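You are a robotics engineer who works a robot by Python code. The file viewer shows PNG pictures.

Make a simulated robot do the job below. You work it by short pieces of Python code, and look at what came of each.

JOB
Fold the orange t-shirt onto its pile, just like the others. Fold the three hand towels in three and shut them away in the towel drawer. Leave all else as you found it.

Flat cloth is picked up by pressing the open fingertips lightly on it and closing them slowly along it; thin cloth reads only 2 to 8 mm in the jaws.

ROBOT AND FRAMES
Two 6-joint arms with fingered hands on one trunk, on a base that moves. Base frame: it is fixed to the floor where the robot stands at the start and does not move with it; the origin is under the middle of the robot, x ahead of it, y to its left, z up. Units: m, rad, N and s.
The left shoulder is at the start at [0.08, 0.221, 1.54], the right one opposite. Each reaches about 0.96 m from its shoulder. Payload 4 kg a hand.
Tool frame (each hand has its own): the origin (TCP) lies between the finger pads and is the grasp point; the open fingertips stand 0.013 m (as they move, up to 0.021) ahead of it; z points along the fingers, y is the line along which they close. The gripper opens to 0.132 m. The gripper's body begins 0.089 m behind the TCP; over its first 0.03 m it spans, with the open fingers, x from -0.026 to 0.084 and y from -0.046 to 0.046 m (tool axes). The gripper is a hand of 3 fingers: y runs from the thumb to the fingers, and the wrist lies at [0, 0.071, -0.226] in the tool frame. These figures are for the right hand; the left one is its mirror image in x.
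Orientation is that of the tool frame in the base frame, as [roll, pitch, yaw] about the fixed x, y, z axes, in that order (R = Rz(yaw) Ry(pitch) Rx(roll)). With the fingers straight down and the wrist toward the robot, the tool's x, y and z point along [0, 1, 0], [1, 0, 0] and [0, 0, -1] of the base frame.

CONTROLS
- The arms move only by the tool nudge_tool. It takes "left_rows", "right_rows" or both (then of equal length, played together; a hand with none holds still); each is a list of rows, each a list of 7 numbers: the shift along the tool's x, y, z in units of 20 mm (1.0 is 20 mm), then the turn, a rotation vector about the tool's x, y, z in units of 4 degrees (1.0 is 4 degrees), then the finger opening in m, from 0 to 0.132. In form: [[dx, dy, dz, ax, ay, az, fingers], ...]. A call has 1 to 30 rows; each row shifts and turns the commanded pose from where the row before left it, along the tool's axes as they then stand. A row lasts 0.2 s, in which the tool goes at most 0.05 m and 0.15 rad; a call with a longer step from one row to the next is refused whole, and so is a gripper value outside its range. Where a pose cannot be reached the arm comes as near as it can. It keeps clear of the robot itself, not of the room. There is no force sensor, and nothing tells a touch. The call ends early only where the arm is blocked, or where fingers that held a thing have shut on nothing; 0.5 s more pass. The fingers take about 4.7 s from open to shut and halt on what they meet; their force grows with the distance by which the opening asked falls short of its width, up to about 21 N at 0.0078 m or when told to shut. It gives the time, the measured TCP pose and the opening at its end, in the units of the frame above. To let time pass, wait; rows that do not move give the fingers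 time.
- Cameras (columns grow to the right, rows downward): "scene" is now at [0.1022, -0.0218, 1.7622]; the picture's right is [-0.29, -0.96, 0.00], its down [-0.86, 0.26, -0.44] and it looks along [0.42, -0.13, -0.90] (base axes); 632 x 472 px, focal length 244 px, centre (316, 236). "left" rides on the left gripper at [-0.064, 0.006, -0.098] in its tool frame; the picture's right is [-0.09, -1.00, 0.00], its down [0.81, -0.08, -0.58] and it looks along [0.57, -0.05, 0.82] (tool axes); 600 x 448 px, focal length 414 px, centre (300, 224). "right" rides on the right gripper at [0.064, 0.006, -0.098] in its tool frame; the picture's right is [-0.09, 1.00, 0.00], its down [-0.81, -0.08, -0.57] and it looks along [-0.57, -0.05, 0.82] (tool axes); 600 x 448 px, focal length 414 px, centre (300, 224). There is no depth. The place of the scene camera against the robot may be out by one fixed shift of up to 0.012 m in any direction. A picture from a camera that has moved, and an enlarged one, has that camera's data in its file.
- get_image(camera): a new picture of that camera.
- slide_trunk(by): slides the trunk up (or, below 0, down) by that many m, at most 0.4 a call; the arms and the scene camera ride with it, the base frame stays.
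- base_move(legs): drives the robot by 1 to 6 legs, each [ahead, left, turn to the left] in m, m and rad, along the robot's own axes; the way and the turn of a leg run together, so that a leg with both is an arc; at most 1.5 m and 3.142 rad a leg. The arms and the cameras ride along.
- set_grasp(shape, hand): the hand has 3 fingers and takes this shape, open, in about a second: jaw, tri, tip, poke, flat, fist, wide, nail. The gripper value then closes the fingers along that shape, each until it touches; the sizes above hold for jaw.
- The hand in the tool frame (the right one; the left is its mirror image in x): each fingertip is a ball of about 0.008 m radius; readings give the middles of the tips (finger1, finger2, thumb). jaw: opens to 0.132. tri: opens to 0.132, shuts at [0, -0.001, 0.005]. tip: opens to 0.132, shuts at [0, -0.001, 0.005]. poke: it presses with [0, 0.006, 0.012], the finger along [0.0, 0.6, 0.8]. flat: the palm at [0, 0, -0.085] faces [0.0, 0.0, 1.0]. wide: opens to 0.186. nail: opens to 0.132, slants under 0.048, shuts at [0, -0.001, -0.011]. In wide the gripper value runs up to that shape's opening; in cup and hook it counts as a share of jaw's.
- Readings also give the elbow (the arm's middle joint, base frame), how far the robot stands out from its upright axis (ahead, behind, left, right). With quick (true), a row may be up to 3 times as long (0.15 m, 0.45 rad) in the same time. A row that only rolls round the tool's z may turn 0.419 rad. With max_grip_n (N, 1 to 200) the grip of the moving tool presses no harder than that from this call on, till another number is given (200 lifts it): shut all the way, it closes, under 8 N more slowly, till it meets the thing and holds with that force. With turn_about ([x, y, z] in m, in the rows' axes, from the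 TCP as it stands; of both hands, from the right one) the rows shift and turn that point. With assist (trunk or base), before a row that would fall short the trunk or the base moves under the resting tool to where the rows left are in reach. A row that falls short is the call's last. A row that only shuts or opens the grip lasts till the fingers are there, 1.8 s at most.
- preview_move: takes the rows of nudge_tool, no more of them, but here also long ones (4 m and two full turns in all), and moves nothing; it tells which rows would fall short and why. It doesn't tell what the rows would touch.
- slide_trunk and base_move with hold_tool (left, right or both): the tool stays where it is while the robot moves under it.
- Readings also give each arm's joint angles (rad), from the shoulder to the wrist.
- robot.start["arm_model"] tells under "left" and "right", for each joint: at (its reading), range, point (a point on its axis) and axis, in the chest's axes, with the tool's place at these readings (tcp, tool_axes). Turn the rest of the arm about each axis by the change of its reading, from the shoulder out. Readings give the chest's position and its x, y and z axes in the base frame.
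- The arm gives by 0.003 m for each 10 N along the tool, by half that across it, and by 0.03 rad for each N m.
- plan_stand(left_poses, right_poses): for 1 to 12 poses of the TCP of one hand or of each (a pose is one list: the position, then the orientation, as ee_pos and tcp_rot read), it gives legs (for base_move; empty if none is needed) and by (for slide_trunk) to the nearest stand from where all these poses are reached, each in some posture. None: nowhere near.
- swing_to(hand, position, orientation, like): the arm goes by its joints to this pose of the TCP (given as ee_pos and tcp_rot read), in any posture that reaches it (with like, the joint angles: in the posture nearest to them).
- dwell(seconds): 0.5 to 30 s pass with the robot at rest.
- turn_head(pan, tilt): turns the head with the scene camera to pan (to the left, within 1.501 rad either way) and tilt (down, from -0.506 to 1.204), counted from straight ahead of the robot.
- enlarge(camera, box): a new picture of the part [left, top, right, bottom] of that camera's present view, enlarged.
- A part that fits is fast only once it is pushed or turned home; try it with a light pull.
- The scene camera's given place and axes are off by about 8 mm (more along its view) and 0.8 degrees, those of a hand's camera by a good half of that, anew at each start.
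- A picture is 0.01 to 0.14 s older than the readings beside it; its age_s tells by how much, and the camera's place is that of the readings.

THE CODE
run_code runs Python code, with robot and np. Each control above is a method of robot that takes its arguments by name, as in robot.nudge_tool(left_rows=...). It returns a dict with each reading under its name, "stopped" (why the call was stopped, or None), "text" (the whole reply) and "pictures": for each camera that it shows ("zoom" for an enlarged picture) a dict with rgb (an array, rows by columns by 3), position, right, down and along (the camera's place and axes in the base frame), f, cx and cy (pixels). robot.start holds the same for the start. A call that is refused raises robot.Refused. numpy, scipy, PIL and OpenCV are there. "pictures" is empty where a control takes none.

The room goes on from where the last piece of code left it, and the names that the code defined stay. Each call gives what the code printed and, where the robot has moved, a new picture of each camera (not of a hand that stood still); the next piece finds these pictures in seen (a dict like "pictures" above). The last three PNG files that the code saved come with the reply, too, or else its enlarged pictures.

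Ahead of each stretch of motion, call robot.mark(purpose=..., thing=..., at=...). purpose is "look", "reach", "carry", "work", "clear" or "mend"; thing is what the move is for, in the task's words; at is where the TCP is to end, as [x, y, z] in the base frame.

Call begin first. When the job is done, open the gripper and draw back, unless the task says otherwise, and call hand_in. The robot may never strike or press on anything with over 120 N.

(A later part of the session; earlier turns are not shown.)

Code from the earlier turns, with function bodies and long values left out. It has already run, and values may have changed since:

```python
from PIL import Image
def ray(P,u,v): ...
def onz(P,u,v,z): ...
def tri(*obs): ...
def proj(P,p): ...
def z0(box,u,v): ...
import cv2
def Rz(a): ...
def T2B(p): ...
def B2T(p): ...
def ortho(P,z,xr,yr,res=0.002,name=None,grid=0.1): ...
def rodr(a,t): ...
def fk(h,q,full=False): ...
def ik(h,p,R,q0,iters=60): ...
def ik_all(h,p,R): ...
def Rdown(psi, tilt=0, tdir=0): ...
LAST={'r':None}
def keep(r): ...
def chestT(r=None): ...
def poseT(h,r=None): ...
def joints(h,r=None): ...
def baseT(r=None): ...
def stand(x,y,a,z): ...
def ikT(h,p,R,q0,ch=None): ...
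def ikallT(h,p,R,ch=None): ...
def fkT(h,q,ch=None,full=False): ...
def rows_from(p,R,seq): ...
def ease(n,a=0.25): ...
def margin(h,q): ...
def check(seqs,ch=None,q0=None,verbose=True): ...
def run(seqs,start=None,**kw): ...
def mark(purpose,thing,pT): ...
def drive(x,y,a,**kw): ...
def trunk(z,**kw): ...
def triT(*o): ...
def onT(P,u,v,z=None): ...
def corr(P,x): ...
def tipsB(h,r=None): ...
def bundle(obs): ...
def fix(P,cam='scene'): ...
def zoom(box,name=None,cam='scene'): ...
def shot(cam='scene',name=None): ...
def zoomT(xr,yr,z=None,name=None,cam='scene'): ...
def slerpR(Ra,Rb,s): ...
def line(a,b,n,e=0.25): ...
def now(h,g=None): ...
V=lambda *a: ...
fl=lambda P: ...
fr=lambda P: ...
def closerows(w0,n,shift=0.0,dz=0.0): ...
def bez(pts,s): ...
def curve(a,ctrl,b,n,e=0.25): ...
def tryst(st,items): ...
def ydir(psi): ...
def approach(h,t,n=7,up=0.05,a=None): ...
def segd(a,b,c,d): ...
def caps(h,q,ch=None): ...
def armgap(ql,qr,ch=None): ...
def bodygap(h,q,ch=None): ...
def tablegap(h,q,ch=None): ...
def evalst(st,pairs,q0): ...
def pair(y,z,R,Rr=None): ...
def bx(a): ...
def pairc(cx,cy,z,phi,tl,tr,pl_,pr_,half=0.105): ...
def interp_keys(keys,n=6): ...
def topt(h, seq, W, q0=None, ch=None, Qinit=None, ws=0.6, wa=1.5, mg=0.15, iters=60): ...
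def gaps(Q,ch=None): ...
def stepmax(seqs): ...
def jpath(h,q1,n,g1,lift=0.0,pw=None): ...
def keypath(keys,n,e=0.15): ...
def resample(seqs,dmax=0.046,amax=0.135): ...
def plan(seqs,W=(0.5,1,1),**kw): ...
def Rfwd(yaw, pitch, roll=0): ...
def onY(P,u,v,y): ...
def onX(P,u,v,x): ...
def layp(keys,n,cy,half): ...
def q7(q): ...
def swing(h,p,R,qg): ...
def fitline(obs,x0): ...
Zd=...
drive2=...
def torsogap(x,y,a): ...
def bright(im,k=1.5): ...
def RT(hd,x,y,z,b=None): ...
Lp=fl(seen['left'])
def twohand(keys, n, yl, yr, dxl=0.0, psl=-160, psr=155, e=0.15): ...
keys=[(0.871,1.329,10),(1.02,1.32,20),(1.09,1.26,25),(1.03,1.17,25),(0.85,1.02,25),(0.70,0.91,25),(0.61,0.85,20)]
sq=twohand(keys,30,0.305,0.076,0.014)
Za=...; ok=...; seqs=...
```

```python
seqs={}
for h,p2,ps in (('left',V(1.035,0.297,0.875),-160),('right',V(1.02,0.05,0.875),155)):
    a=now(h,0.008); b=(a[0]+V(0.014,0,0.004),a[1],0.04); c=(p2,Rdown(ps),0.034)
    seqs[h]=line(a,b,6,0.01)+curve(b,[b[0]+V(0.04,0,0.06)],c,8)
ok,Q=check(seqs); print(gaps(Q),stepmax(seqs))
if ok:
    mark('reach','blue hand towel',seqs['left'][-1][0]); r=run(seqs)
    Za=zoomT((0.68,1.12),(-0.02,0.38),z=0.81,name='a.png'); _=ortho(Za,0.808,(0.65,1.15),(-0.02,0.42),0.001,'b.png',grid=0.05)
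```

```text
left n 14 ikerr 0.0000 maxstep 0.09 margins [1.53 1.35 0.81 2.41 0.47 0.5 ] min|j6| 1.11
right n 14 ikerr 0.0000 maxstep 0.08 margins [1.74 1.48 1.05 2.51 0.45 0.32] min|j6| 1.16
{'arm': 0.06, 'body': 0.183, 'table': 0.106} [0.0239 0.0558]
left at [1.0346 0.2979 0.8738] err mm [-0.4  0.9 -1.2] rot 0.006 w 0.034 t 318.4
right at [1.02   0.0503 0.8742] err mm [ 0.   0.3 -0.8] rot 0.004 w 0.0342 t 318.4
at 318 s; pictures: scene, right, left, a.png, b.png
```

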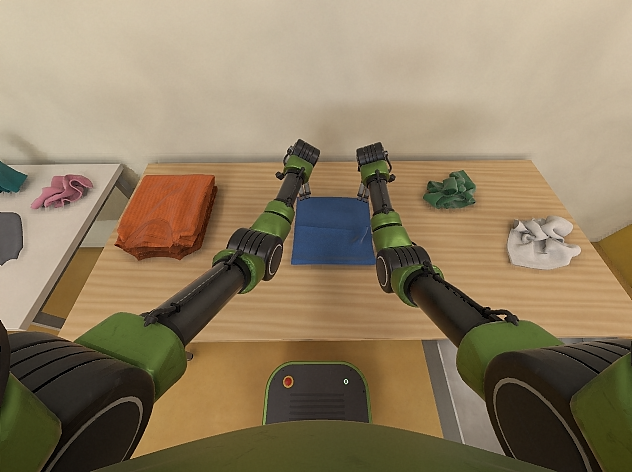

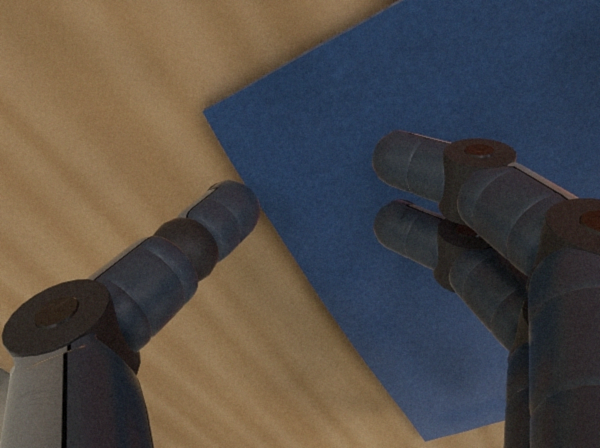

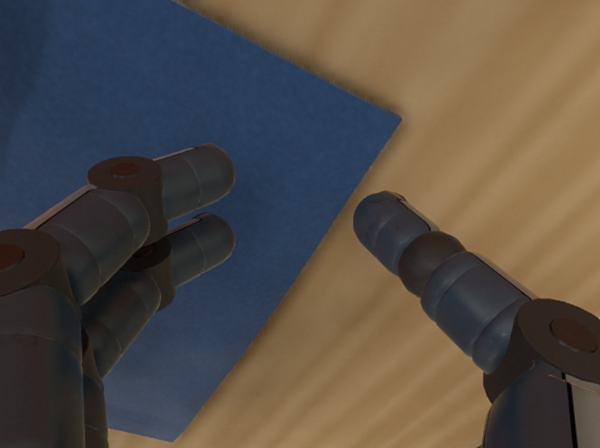

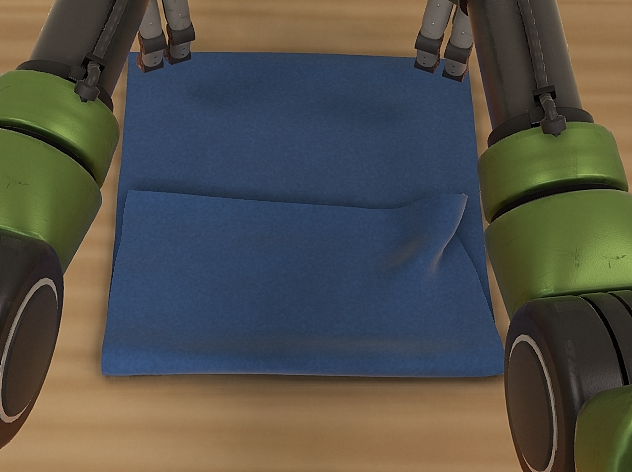

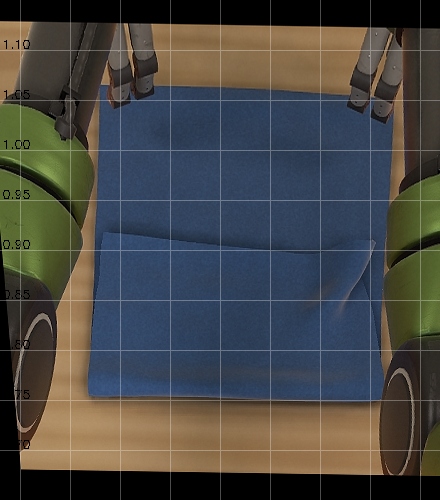

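```python
Lp=fl(seen['left']);Rp=fr(seen['right'])
cl=onT(Lp,402,119,0.804); cr=onT(Rp,203,111,0.804); print(cl,cr)
def pinch(tg,shift,thing,w0=None,names=('a.png','b.png')):
    seqs={h:approach(h,tg[h],4,0.03) for h in tg}
    ok,Q=check(seqs); g=gaps(Q); print(g)
    if not ok or g.get('arm',1)<0.01: return None
    h0=next(iter(tg)); mark('reach',thing,tg[h0][0]); r=run(seqs)
    if r['stopped']: return r
    for h,n in zip(tg,names): shot(h,n)
    n=int(max(tg[h][2] for h in tg)/0.0045)+1
    mark('work',thing,tg[h0][0])
    r=keep(robot.nudge_tool(**{h+'_rows':closerows(tg[h][2],n,shift[h]) for h in tg}))
    for h in tg: print(h,poseT(h)[0],r[h+'_gripper_width'],r[h+'_fingertips'])
    return r
pl=cl+V(-0.004,-0.016,0)+ydir(-162)*0.025; pr=cr+V(-0.004,0.016,0)+ydir(157)*0.025; pl[2]=pr[2]=0.8135
r=pinch({'left':(pl,Rdown(-162),0.034),'right':(pr,Rdown(157),0.034)},{'left':0.010,'right':0.010},'blue hand towel')
```

```text
[1.0743 0.32   0.804 ] [1.0576 0.0234 0.804 ]
left n 6 ikerr 0.0000 maxstep 0.12 margins [1.58 1.22 0.38 2.33 0.94 0.62] min|j6| 0.83
right n 6 ikerr 0.0000 maxstep 0.07 margins [1.77 1.45 0.81 2.49 0.88 0.43] min|j6| 0.95
{'arm': 0.076, 'body': 0.24, 'table': 0.084}
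left at [1.0473 0.2961 0.8166] err mm [ 0.8 -0.1  3.1] rot 0.005 w 0.034 t 320.1
right at [1.0306 0.0486 0.8167] err mm [ 0.  -0.6  3.2] rot 0.004 w 0.0346 t 320.1
left [1.0386 0.2933 0.8148] 0.0094 [[-0.0117, 0.0081, 0.0027], [0.0119, 0.0076, 0.0031], [0.0, -0.0065, 0.0003]]
right [1.0223 0.0529 0.8149] 0.014 [[0.0117, 0.0085, 0.0026], [-0.0121, 0.0105, 0.0024], [0.0001, -0.0076, -0.0001]]
at 322 s; pictures: scene, right, left, a.png, b.png
```

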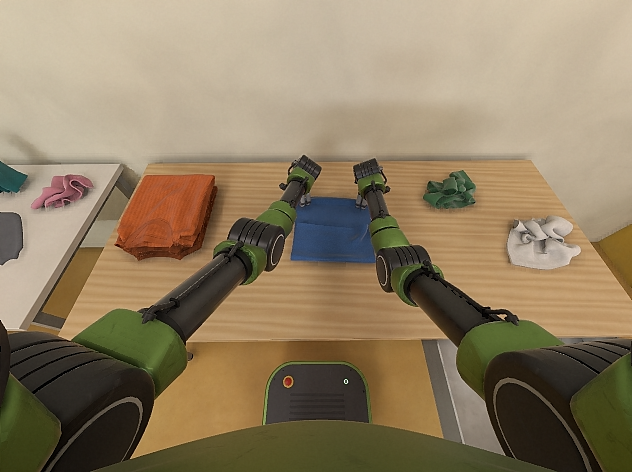

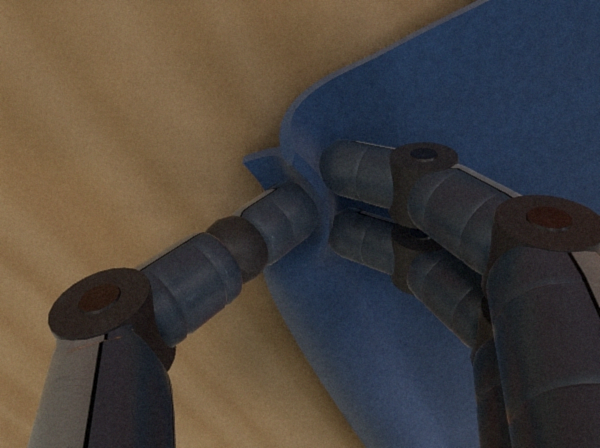

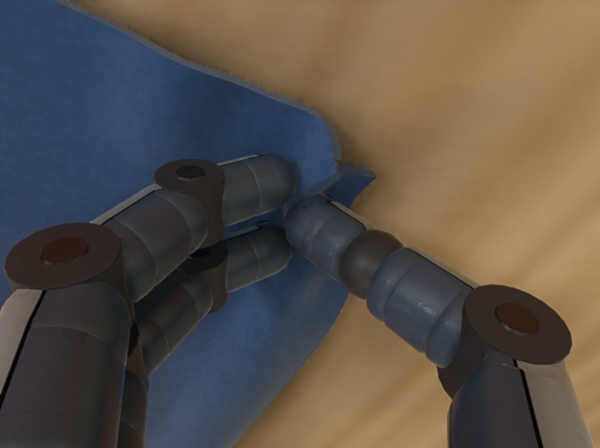

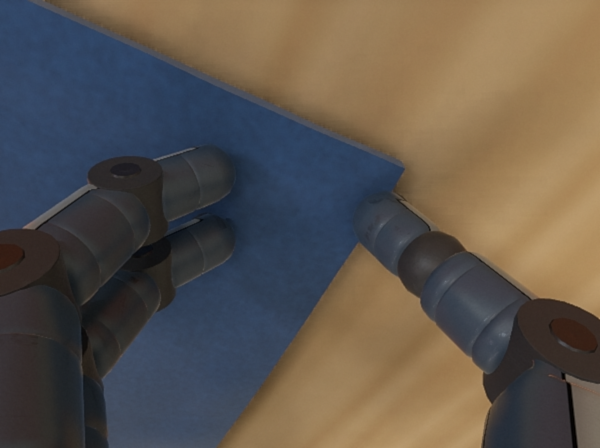

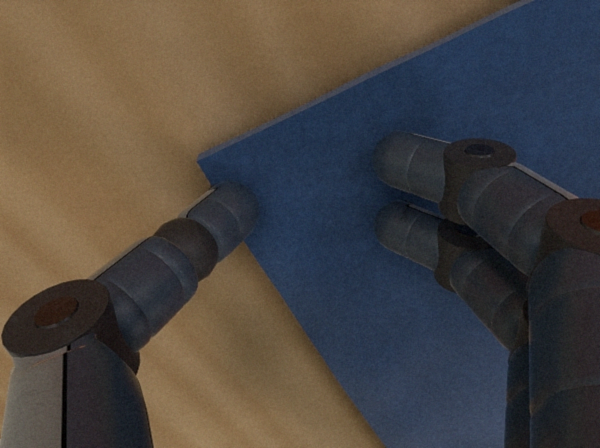

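```python
seqs={'left':curve(now('left',0),[V(1.02,0.295,0.94),V(0.85,0.302,0.945)],(V(0.818,0.304,0.838),Rdown(-160,25,0),0),14,0.15),
      'right':curve(now('right',0),[V(1.005,0.054,0.94),V(0.835,0.061,0.945)],(V(0.805,0.063,0.838),Rdown(155,25,0),0),14,0.15)}
ok,seqs=plan(seqs,(0.5,0.5,0.7))
if ok:
    mark('work','blue hand towel',seqs['left'][-1][0]); r=run(seqs)
    Za=zoomT((0.68,1.0),(-0.02,0.38),z=0.81,name='a.png'); _=ortho(Za,0.812,(0.65,1.05),(-0.02,0.42),0.001,'b.png',grid=0.05)
```

```text
left pe 0.0001 maxdev [5. 2. 1.] enddev [-4.5 -1.   0.6]
right pe 0.0001 maxdev [5. 2. 0.] enddev [-4.9  1.  -0.4]
left n 14 ikerr 0.0000 maxstep 0.17 margins [1.35 1.14 0.67 2.13 0.75 0.6 ] min|j6| 0.93
right n 14 ikerr 0.0000 maxstep 0.14 margins [1.66 1.01 0.52 2.36 0.8  0.42] min|j6| 0.97
{'arm': 0.063, 'body': 0.03, 'table': 0.09} step [0.0244 0.0573]
left at [0.8167 0.3048 0.8371] err mm [-1.3  0.8 -0.9] rot 0.005 w 0.0002 t 326.4
right at [0.8038 0.0632 0.8375] err mm [-1.2  0.2 -0.5] rot 0.007 w 0.0104 t 326.4
at 326 s; pictures: scene, right, left, a.png, b.png
```

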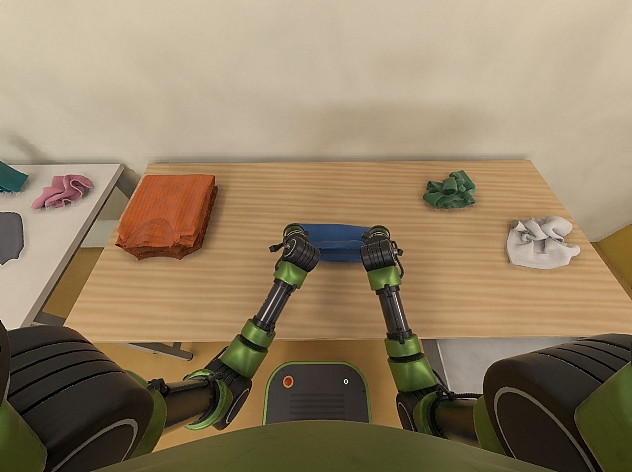

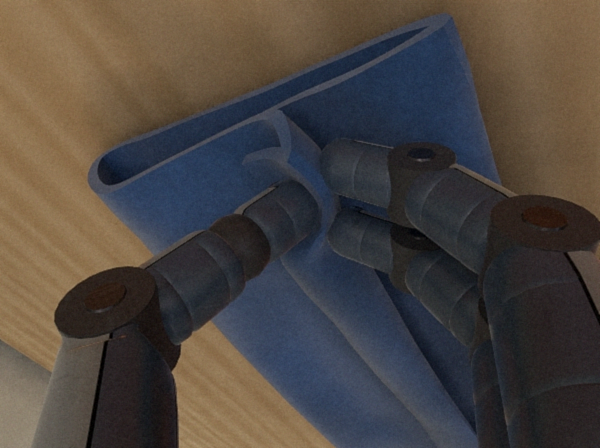

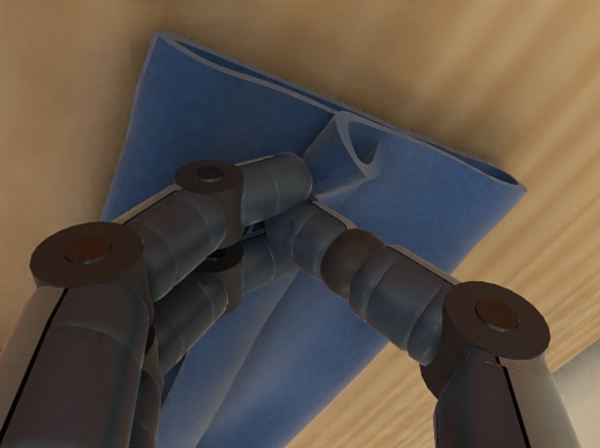

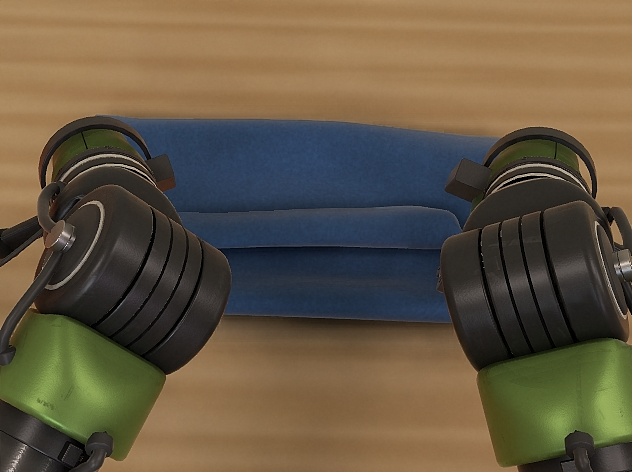

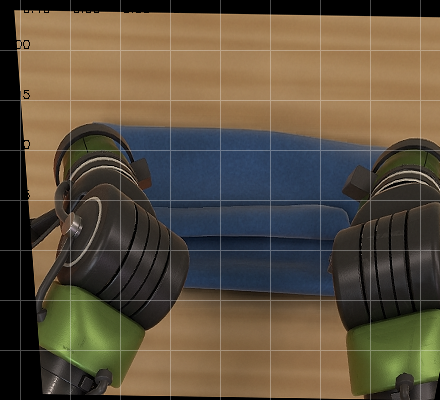

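```python
seqs={}
for h in ('left','right'):
    a=now(h); b=(a[0]+V(-0.012,0,0.012),a[1],0.04); c=(a[0]+V(-0.01,0,0.07),Rdown(-160 if h=='left' else 155,8,0),0.04)
    seqs[h]=line(a,b,6,0.01)+line(b,c,4)
ok,Q=check(seqs)
if ok:
    mark('clear','blue hand towel',seqs['left'][-1][0]); r=run(seqs)
    Za=zoomT((0.68,1.0),(-0.02,0.38),z=0.81,name='a.png')
```

```text
left n 10 ikerr 0.0000 maxstep 0.10 margins [1.34 1.12 0.59 2.14 0.52 0.58] min|j6| 1.11
right n 10 ikerr 0.0000 maxstep 0.13 margins [1.66 0.99 0.45 2.36 0.59 0.41] min|j6| 0.98
left at [0.8062 0.3047 0.9075] err mm [-0.4 -0.2  0.4] rot 0.005 w 0.0386 t 329.0
right at [0.7935 0.0628 0.9075] err mm [-0.3 -0.4  0. ] rot 0.005 w 0.0382 t 329.0
at 329 s; pictures: scene, right, left, a.png
```

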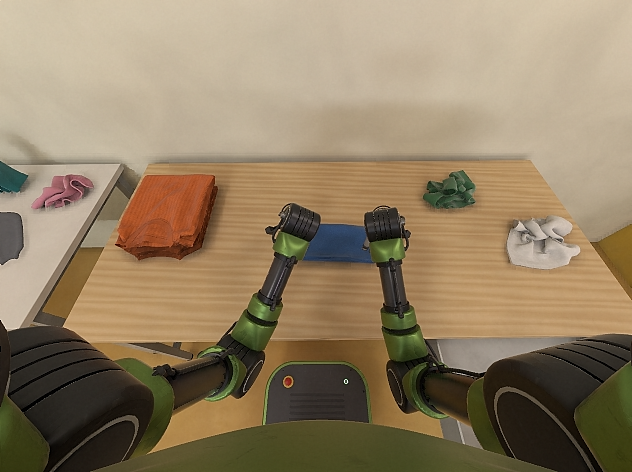

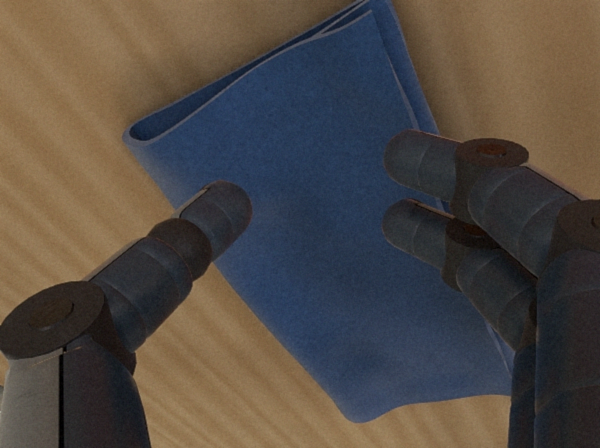

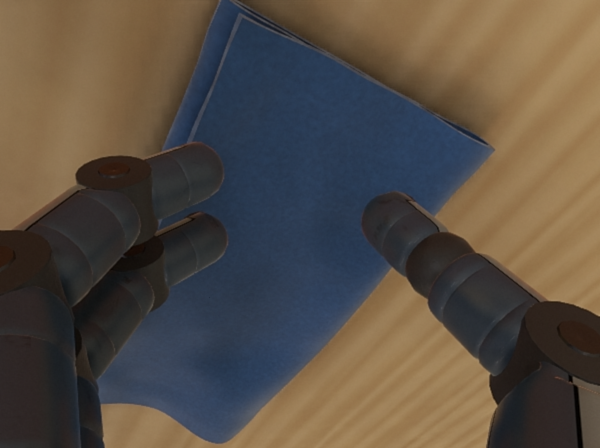

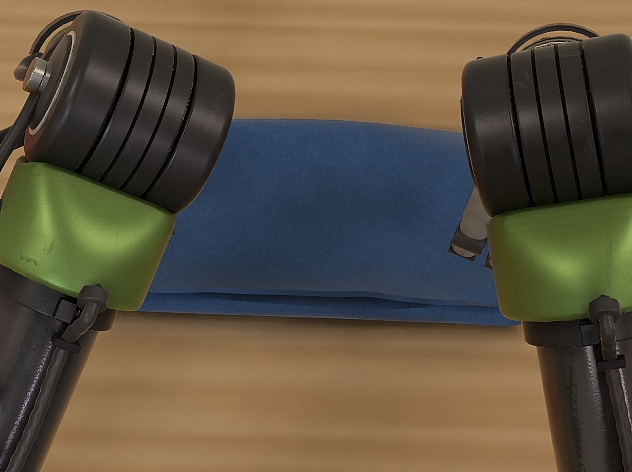

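```python
Lp=fl(seen['left']);Rp=fr(seen['right'])
print('near fold',onT(Lp,205,45,0.81),onT(Lp,168,135,0.81),onT(Rp,400,25,0.81),onT(Rp,435,122,0.81),'B corners',onT(Lp,240,14,0.815),onT(Rp,371,10,0.815),'far',onT(Lp,494,151,0.812),onT(Rp,123,138,0.815))
nl=onT(Lp,185,92,0.81)[0]; nr=onT(Rp,418,75,0.81)[0]
r=pinch({'left':(V(nl+0.030,0.288,0.8145),Rdown(-176),0.046),'right':(V(nr+0.030,0.074,0.8145),Rdown(170),0.046)},{'left':-0.012,'right':-0.012},'blue hand towel')
```

```text
near fold [0.7734 0.3137 0.81  ] [0.7697 0.2669 0.81  ] [0.7577 0.053  0.81  ] [0.7601 0.1014 0.81  ] B corners [0.7823 0.3321 0.815 ] [0.7654 0.0408 0.815 ] far [0.9355 0.3228 0.812 ] [0.9064 0.0324 0.815 ]
left n 6 ikerr 0.0000 maxstep 0.07 margins [1.4  1.27 0.62 2.35 0.56 0.38] min|j6| 1.27
right n 6 ikerr 0.0000 maxstep 0.07 margins [1.67 1.16 0.48 2.49 0.62 0.19] min|j6| 1.24
{'arm': 0.07, 'body': 0.055, 'table': 0.085}
left at [0.8019 0.2884 0.819 ] err mm [0.6 0.4 4.5] rot 0.010 w 0.0454 t 330.6
right at [0.79   0.0731 0.82  ] err mm [ 1.2 -0.9  5.5] rot 0.016 w 0.0456 t 330.6
left [0.8131 0.2884 0.8175] 0.0174 [[-0.0121, 0.013, 0.0032], [0.0125, 0.0131, 0.0038], [-0.0002, -0.0099, 0.0004]]
right [0.8004 0.0729 0.8178] 0.0188 [[0.0122, 0.0154, 0.0048], [-0.0125, 0.0151, 0.0042], [0.0003, -0.0118, -0.0001]]
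at 333 s; pictures: scene, right, left, a.png, b.png
```

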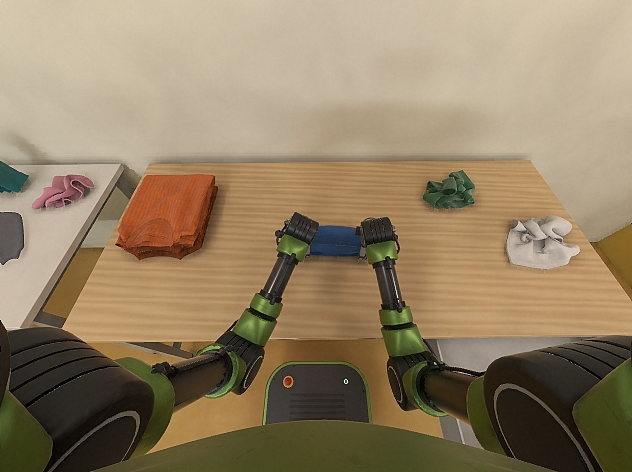

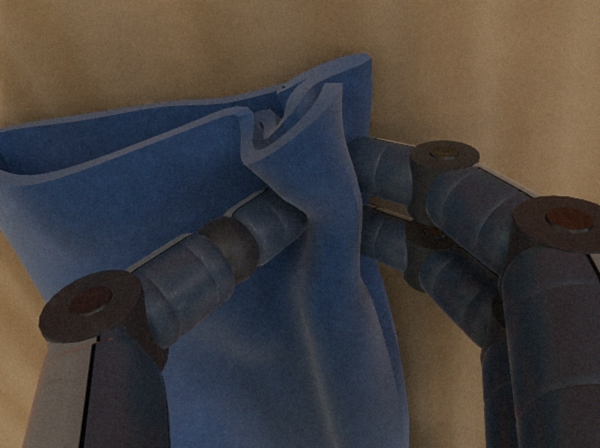

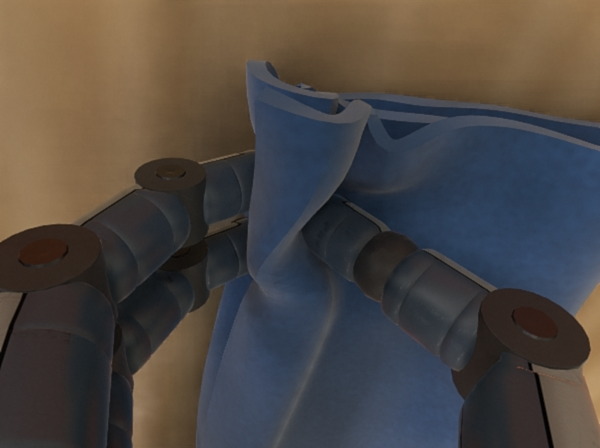

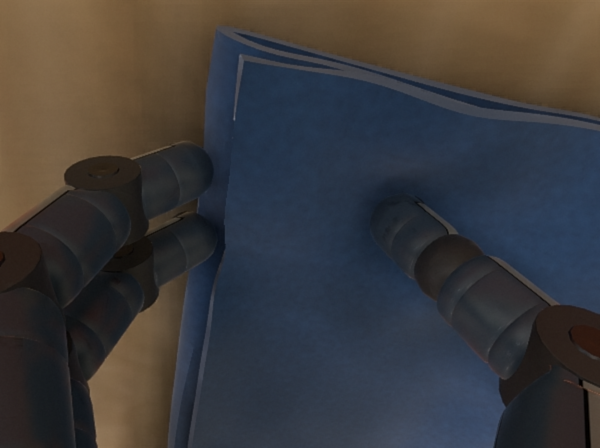

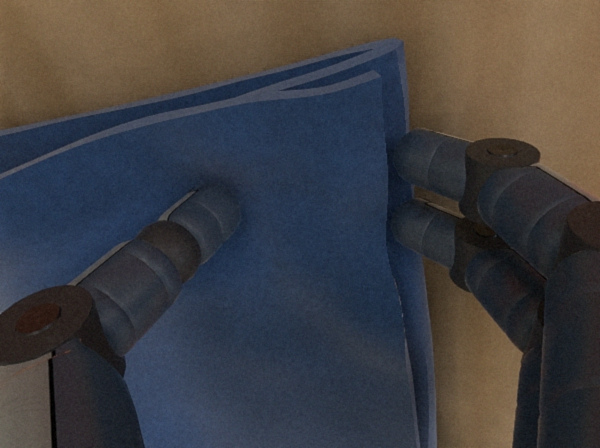

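```python
seqs={'left':curve(now('left',0),[V(0.82,0.29,0.95)],(V(0.80,0.345,0.985),Rdown(-168,10,0),0),9),
      'right':curve(now('right',0),[V(0.808,0.076,0.95)],(V(0.80,0.131,0.985),Rdown(165,10,0),0),9)}
ok,seqs=plan(seqs,(0.5,0.5,0.7))
if ok:
    mark('carry','blue hand towel',V(0.33,-0.3,0.7)); r=run(seqs)
    Za=zoomT((0.7,0.95),(0.02,0.45),z=0.9,name='a.png')
```

```text
left pe 0.0000 maxdev [1. 1. 0.] enddev [ 0.1 -0.5 -0.4]
right pe 0.0000 maxdev [1. 2. 1.] enddev [-0.2 -1.8 -0.8]
left n 9 ikerr 0.0000 maxstep 0.07 margins [1.43 1.31 0.37 2.43 0.42 0.3 ] min|j6| 1.29
right n 9 ikerr 0.0000 maxstep 0.06 margins [1.54 1.19 0.36 2.49 0.44 0.19] min|j6| 1.26
{'arm': 0.066, 'body': 0.064, 'table': 0.097} step [0.0251 0.0344]
left at [0.801  0.3451 0.9819] err mm [ 1.   0.1 -3.1] rot 0.005 w 0.0146 t 335.7
right at [0.8017 0.1298 0.9823] err mm [ 1.7 -1.2 -2.7] rot 0.006 w 0.0176 t 335.7
at 336 s; pictures: scene, right, left, a.png
```

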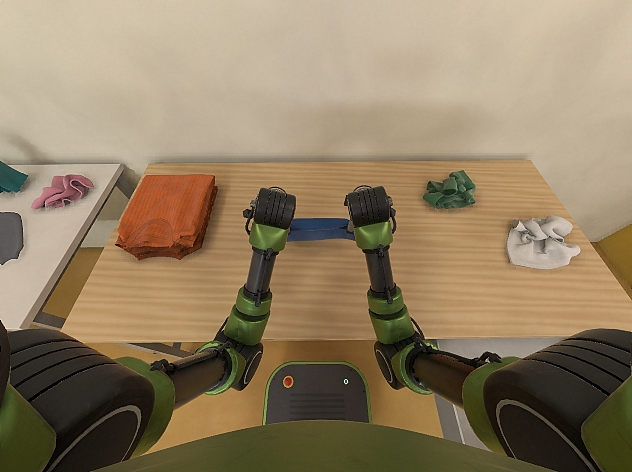

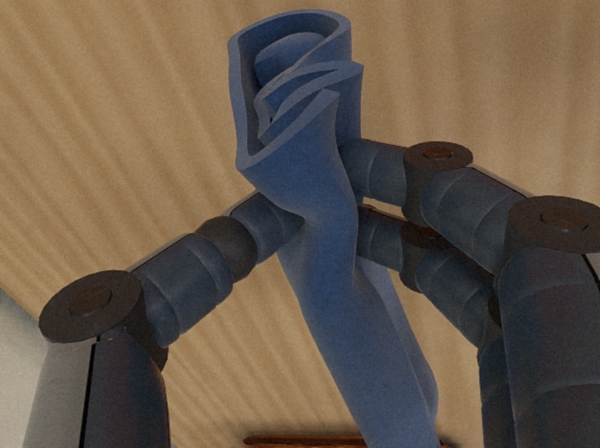

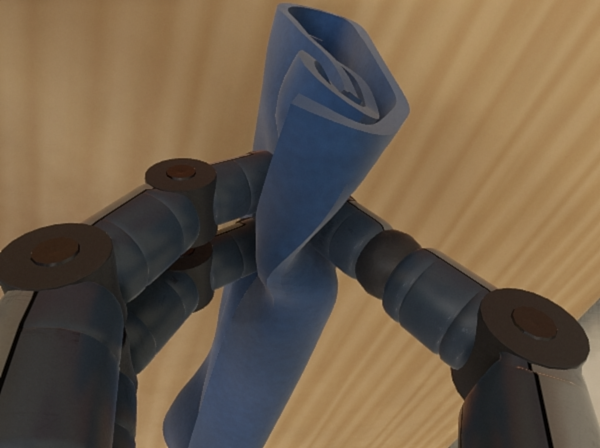

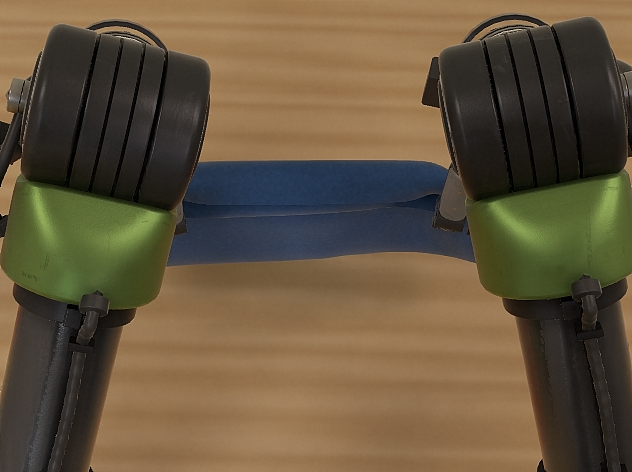

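```python
r=drive2([(-0.10,0.16,0),(-0.13,-0.395,0)])
print(poseT('left')[0],poseT('right')[0],r['left_gripper_width'],r['right_gripper_width'])
Zd2=zoomT((0.12,0.56),(-0.74,-0.07),z=0.72,name='a.png')
Lp=shot('left');Rp=shot('right')
```

```text
base [-0.1287 -0.4119 -0.5366] [0.58, 0.29, 0.32, 0.31]
[ 0.4008 -0.3131  0.9815] [ 0.4018 -0.5286  0.9819] 0.0146 0.0176
at 342 s; pictures: scene, right, left, a.png
```

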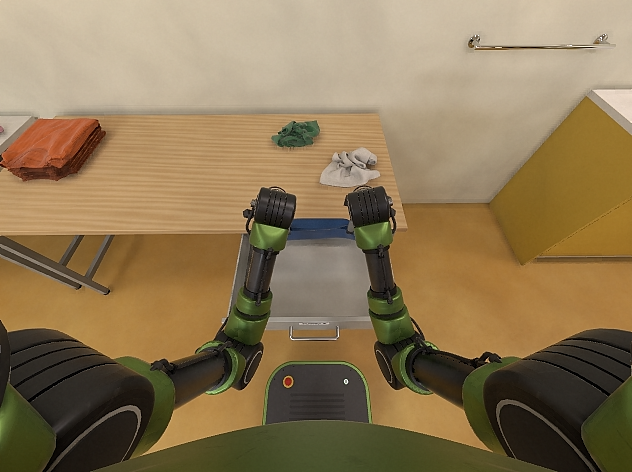

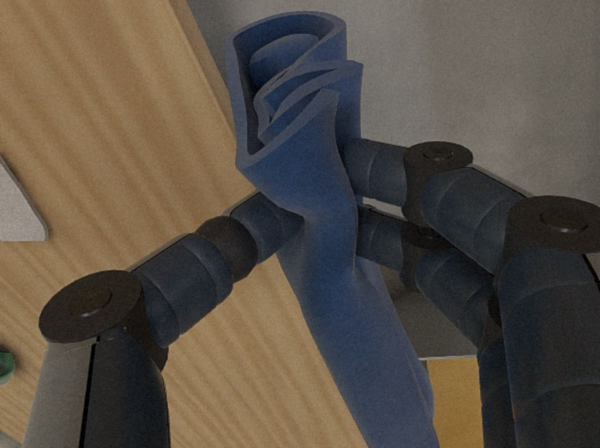

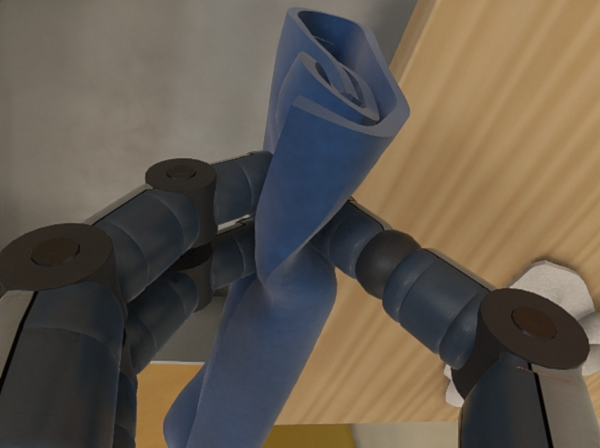

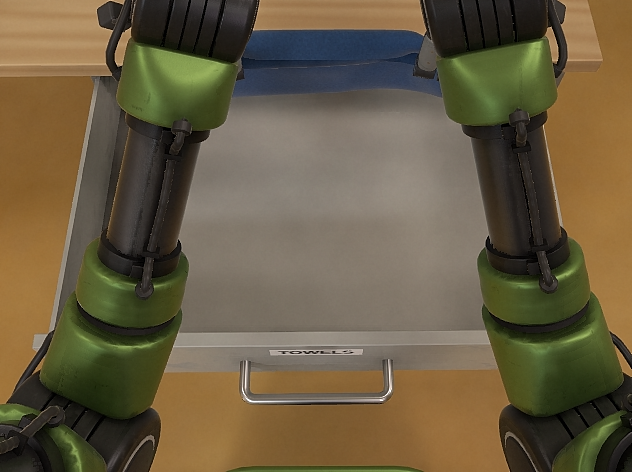

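```python
Zl=zoom([222,225,282,300],'a.png')
Zr=zoom([100,280,260,400],'b.png','left')
Image.fromarray(bright(cv2.resize(Zd['rgb'][60:340,400:620],None,fx=2.5,fy=2.5),1.5)).save('c.png')
```

```text
at 342 s; pictures: a.png, b.png, c.png
```

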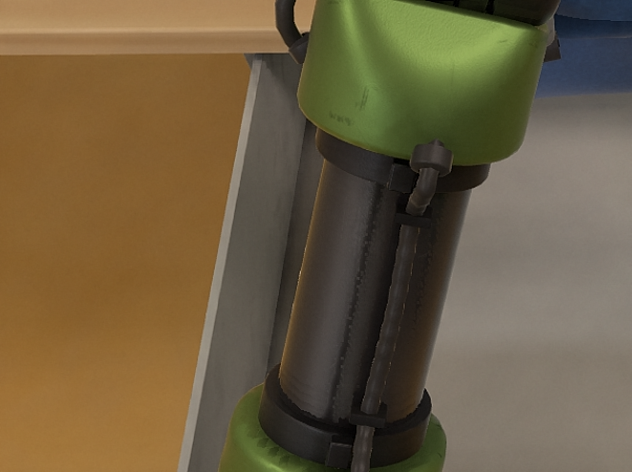

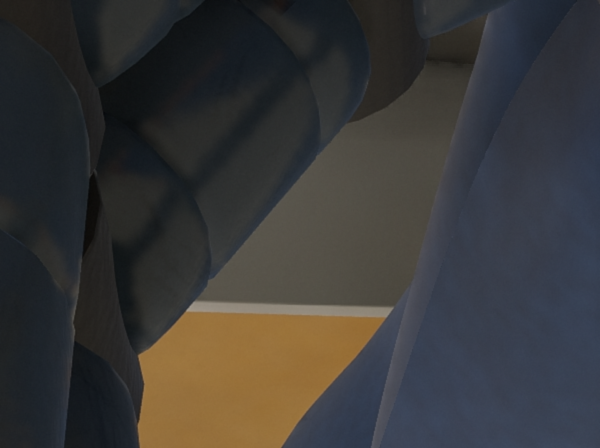

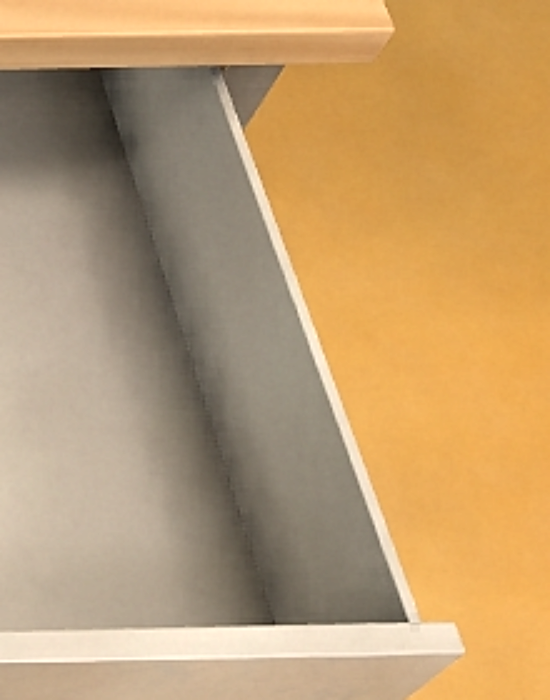

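```python
import inspect
print(poseT('left'),poseT('right'),baseT(),chestT())
P=shot('scene','s.png')
```

```text
(array([ 0.4008, -0.3131,  0.9815]), array([[ 0.2166, -0.9612,  0.171 ],
       [-0.9758, -0.2184,  0.0087],
       [ 0.029 , -0.1687, -0.9852]])) (array([ 0.4018, -0.5286,  0.9819]), array([[-0.2279, -0.958 ,  0.1738],
       [-0.971 ,  0.2369,  0.0321],
       [-0.0719, -0.1615, -0.9843]])) [-0.1287 -0.4119 -0.5366] (array([-0.1249, -0.41  ,  1.34  ]), array([[ 0.9999,  0.0123,  0.0022],
       [-0.0123,  0.9999,  0.0011],
       [-0.0022, -0.0012,  1.    ]]))
at 342 s; pictures: s.png
```

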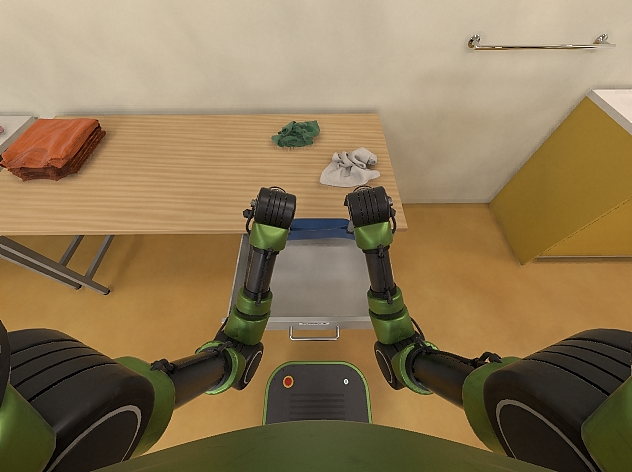

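```python
Z=zoom([215,180,415,350],'z.png')
Lp=shot('left','l.png'); Rp=shot('right','r.png')
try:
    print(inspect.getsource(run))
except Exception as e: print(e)
import dis
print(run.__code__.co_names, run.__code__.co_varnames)
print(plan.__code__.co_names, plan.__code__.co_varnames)
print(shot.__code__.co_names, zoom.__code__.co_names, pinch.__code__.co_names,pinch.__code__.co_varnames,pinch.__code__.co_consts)
```

```text
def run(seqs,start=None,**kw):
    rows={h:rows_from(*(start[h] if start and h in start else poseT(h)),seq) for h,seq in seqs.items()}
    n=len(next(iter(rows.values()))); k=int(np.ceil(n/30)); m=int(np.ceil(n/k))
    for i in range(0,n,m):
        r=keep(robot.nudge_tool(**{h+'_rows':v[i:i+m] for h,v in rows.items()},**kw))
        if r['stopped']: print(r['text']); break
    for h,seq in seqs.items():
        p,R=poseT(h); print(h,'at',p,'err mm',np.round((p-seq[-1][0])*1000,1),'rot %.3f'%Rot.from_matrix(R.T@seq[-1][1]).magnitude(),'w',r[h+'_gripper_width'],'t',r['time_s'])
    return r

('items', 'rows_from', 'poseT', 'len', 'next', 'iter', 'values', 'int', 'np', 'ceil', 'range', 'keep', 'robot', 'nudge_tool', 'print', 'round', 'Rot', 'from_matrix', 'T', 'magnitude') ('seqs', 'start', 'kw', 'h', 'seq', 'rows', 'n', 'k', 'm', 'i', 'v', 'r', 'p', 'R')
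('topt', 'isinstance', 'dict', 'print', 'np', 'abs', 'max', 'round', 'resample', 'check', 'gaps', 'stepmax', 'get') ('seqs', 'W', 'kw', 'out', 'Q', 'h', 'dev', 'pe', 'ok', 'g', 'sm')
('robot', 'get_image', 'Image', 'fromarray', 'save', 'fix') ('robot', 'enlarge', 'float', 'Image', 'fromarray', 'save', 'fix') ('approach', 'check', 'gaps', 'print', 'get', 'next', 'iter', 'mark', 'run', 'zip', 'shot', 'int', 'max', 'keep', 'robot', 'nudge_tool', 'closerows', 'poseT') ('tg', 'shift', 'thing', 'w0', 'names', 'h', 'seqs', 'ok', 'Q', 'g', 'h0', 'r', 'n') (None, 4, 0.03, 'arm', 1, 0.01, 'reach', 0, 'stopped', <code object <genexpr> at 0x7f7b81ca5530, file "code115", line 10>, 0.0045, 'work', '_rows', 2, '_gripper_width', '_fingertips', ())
at 342 s; pictures: z.png, l.png, r.png
```

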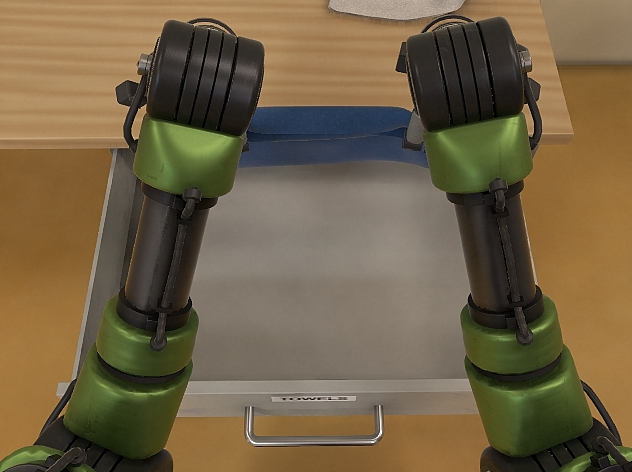

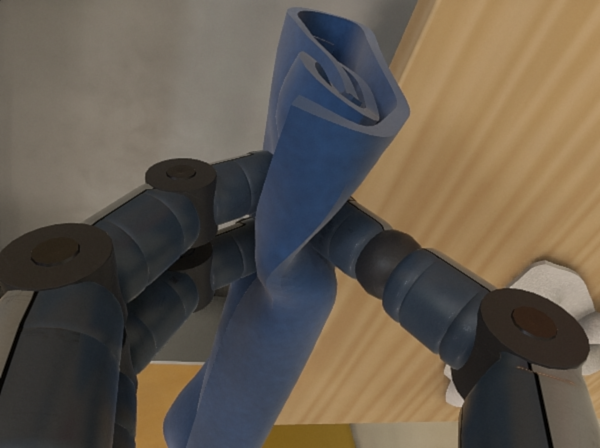

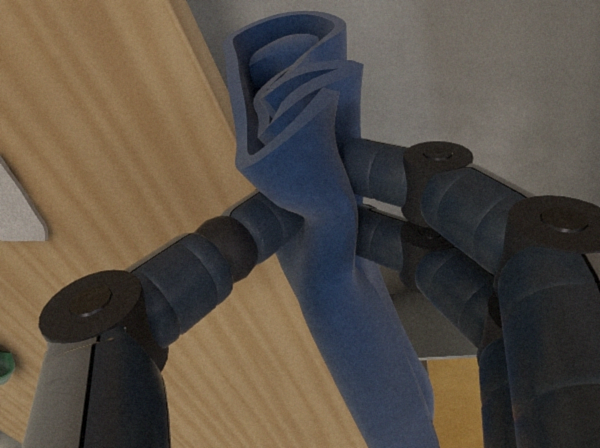

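```python
# drawer floor estimate
for (u,v) in [(260,56),(192,465)]: print('top inner',onY(Zl,u,v,-0.13), onT(Zl,u,v,0.765))
for (u,v) in [(305,120),(268,368)]: print('floor junction',onY(Zl,u,v,-0.13))
print(onT(Zr,450,303,0.765), onY(Zr,450,63,-0.685), onY(Zr,450,303,-0.685))
Image.fromarray(Zl['rgb']).save('zl.png');Image.fromarray(Zr['rgb']).save('zr.png')
print(joints('left'),joints('right'), LAST['r'].keys())
```

```text
top inner [ 0.5066 -0.13    0.7724] [ 0.5115 -0.1274  0.765 ]
top inner [ 0.2493 -0.13    0.7654] [ 0.2495 -0.1299  0.765 ]
floor junction [ 0.5267 -0.13    0.6612]
floor junction [ 0.3469 -0.13    0.6585]
[ 0.4605 -0.687   0.765 ] [ 0.4628 -0.685   0.6602] [ 0.4601 -0.685   0.7664]
[-0.382  0.161  2.203 -0.44  -1.583 -2.704] [-0.33   0.154  2.215 -0.363 -1.564 -2.712] dict_keys(['stopped', 'text', 'time_s', 'left_ee_pos', 'left_tcp_rot', 'left_gripper_width', 'left_shape', 'left_fingertips', 'left_joint angles', 'left_elbow', 'right_ee_pos', 'right_tcp_rot', 'right_gripper_width', 'right_shape', 'right_fingertips', 'right_joint angles', 'right_elbow', 'trunk travel left (down, up)', 'robot x, y, heading', 'stands out', 'chest position', 'chest axes', 'head pan, tilt', 'pictures'])
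at 342 s; pictures: zl.png, zr.png
```

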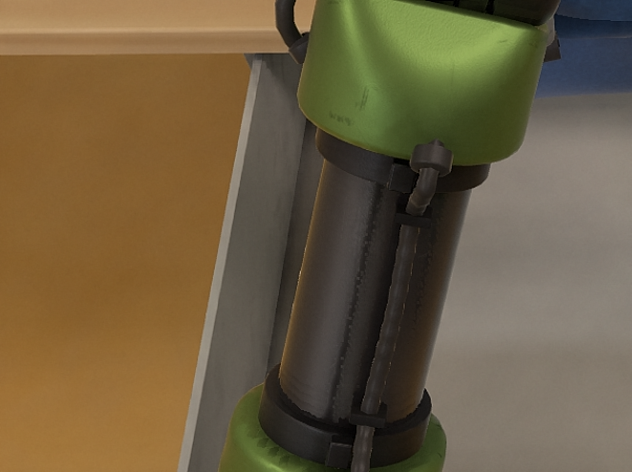

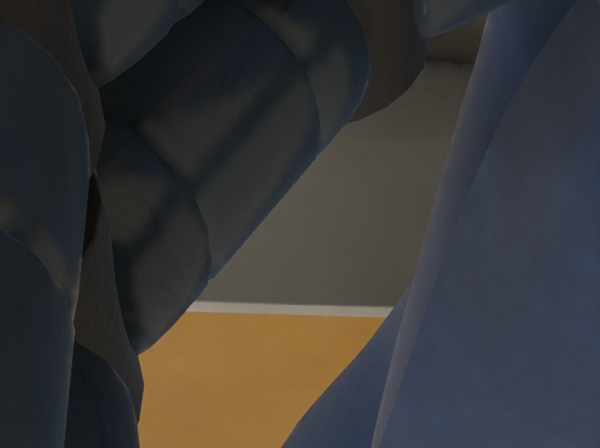

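```python
yl,yr=poseT('left')[0][1],poseT('right')[0][1]
seqs=twohand([(0.401,0.982,10),(0.424,0.875,18),(0.416,0.795,22),(0.385,0.745,22),(0.348,0.706,16),(0.326,0.685,10)],16,yl,yr,0,psl=-168,psr=165)
ok,Q=check(seqs); print(gaps(Q),stepmax(seqs))
for h in Q:
    print(h,[np.round(x,3) for x in fkT(h,Q[h][-1],full=True)[2]])
if ok:
    mark('carry','blue hand towel',V(0.326,yl,0.685)); r=run(seqs)
    Z=zoom([215,180,415,350],'z.png')
```

```text
left n 16 ikerr 0.0000 maxstep 0.10 margins [1.4  0.94 0.38 2.04 0.47 0.31] min|j6| 0.76
right n 16 ikerr 0.0000 maxstep 0.10 margins [1.43 0.94 0.38 2.06 0.47 0.32] min|j6| 0.75
{'arm': 0.062, 'body': 0.032, 'table': 0.14} [0.0244 0.0617]
left [array([-0.045, -0.189,  1.443]), array([-0.045, -0.189,  1.34 ]), array([-0.08 , -0.172,  0.965]), array([ 0.013, -0.221,  0.917]), array([ 0.219, -0.328,  0.895]), array([ 0.271, -0.318,  0.85 ])]
right [array([-0.05 , -0.631,  1.444]), array([-0.051, -0.631,  1.34 ]), array([-0.088, -0.648,  0.966]), array([ 0.008, -0.605,  0.918]), array([ 0.22 , -0.51 ,  0.895]), array([ 0.272, -0.522,  0.85 ])]
left at [ 0.3261 -0.3146  0.6853] err mm [ 0.1 -1.5  0.3] rot 0.003 w 0.014 t 346.6
right at [ 0.3264 -0.5296  0.6847] err mm [ 0.4 -1.  -0.3] rot 0.001 w 0.0172 t 346.6
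at 347 s; pictures: scene, right, left, z.png
```

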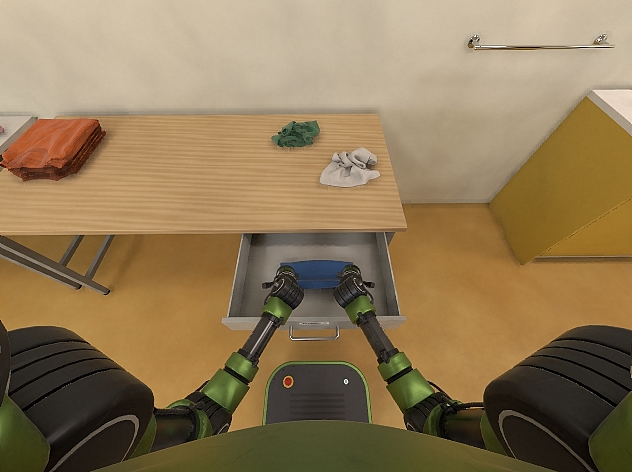

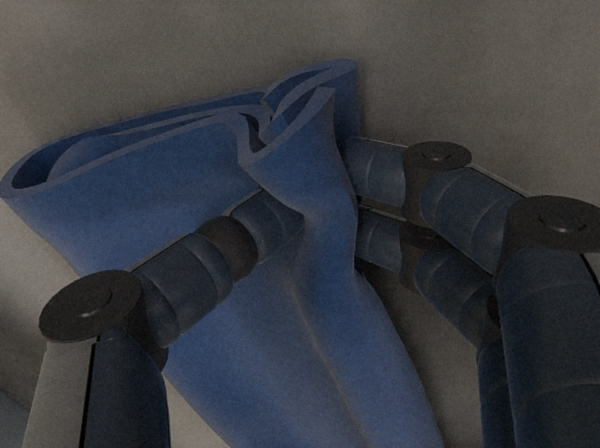

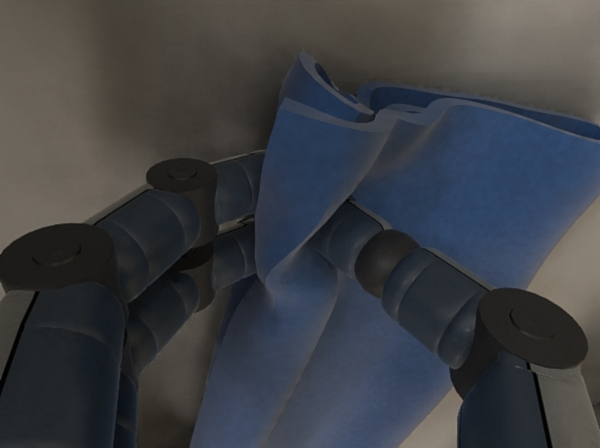

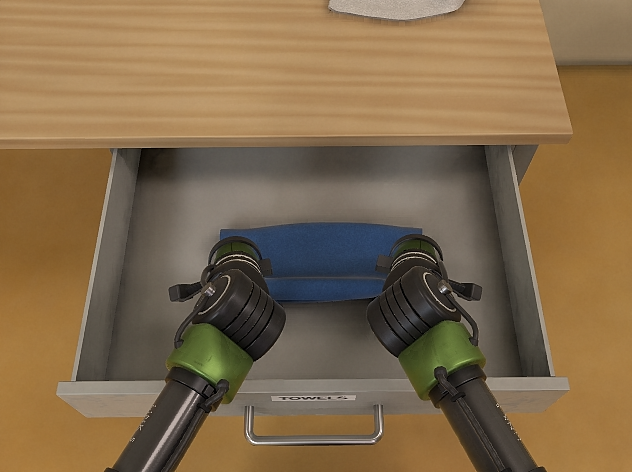

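```python
print('far fold',onT(Z,320,224,0.675))
seqs={}
for h in ('left','right'):
    a=now(h); y=a[1][:,1].copy(); y[2]=0; y/=np.linalg.norm(y)
    b=(a[0]+y*0.011+V(0,0,0.002),a[1],0.048)
    s=[(a[0]+(b[0]-a[0])*k/6,a[1],a[2]+(0.048-a[2])*min(1,k/5)) for k in range(1,7)]
    c=(b[0]+V(0.0,0,0.06),a[1],0.048)
    d=(V(0.33,a[0][1]+(0.02 if h=='left' else -0.02),0.97),a[1],0.04)
    s+=line(b,c,3)+line(c,d,7,0.15)
    seqs[h]=s
ok,Q=check(seqs); print(gaps(Q),stepmax(seqs))
if ok:
    mark('clear','blue hand towel',seqs['left'][-1][0]); r=run(seqs)
    Z=zoom([215,180,415,350],'z.png'); Zw=zoomT((0.68,1.26),(-0.78,-0.15),name='w.png')
```

```text
far fold [ 0.4348 -0.4163  0.675 ]
left n 16 ikerr 0.0000 maxstep 0.10 margins [1.37 0.91 0.18 2.18 0.42 0.31] min|j6| 0.85
right n 16 ikerr 0.0000 maxstep 0.11 margins [1.41 0.91 0.17 2.19 0.43 0.31] min|j6| 0.84
{'arm': 0.056, 'body': 0.032, 'table': 0.168} [0.036 0.   ]
left at [ 0.3286 -0.2938  0.9695] err mm [-1.4  0.8 -0.5] rot 0.004 w 0.0402 t 350.4
right at [ 0.3295 -0.551   0.9697] err mm [-0.5 -1.4 -0.3] rot 0.002 w 0.0404 t 350.4
at 350 s; pictures: scene, right, left, z.png, w.png
```

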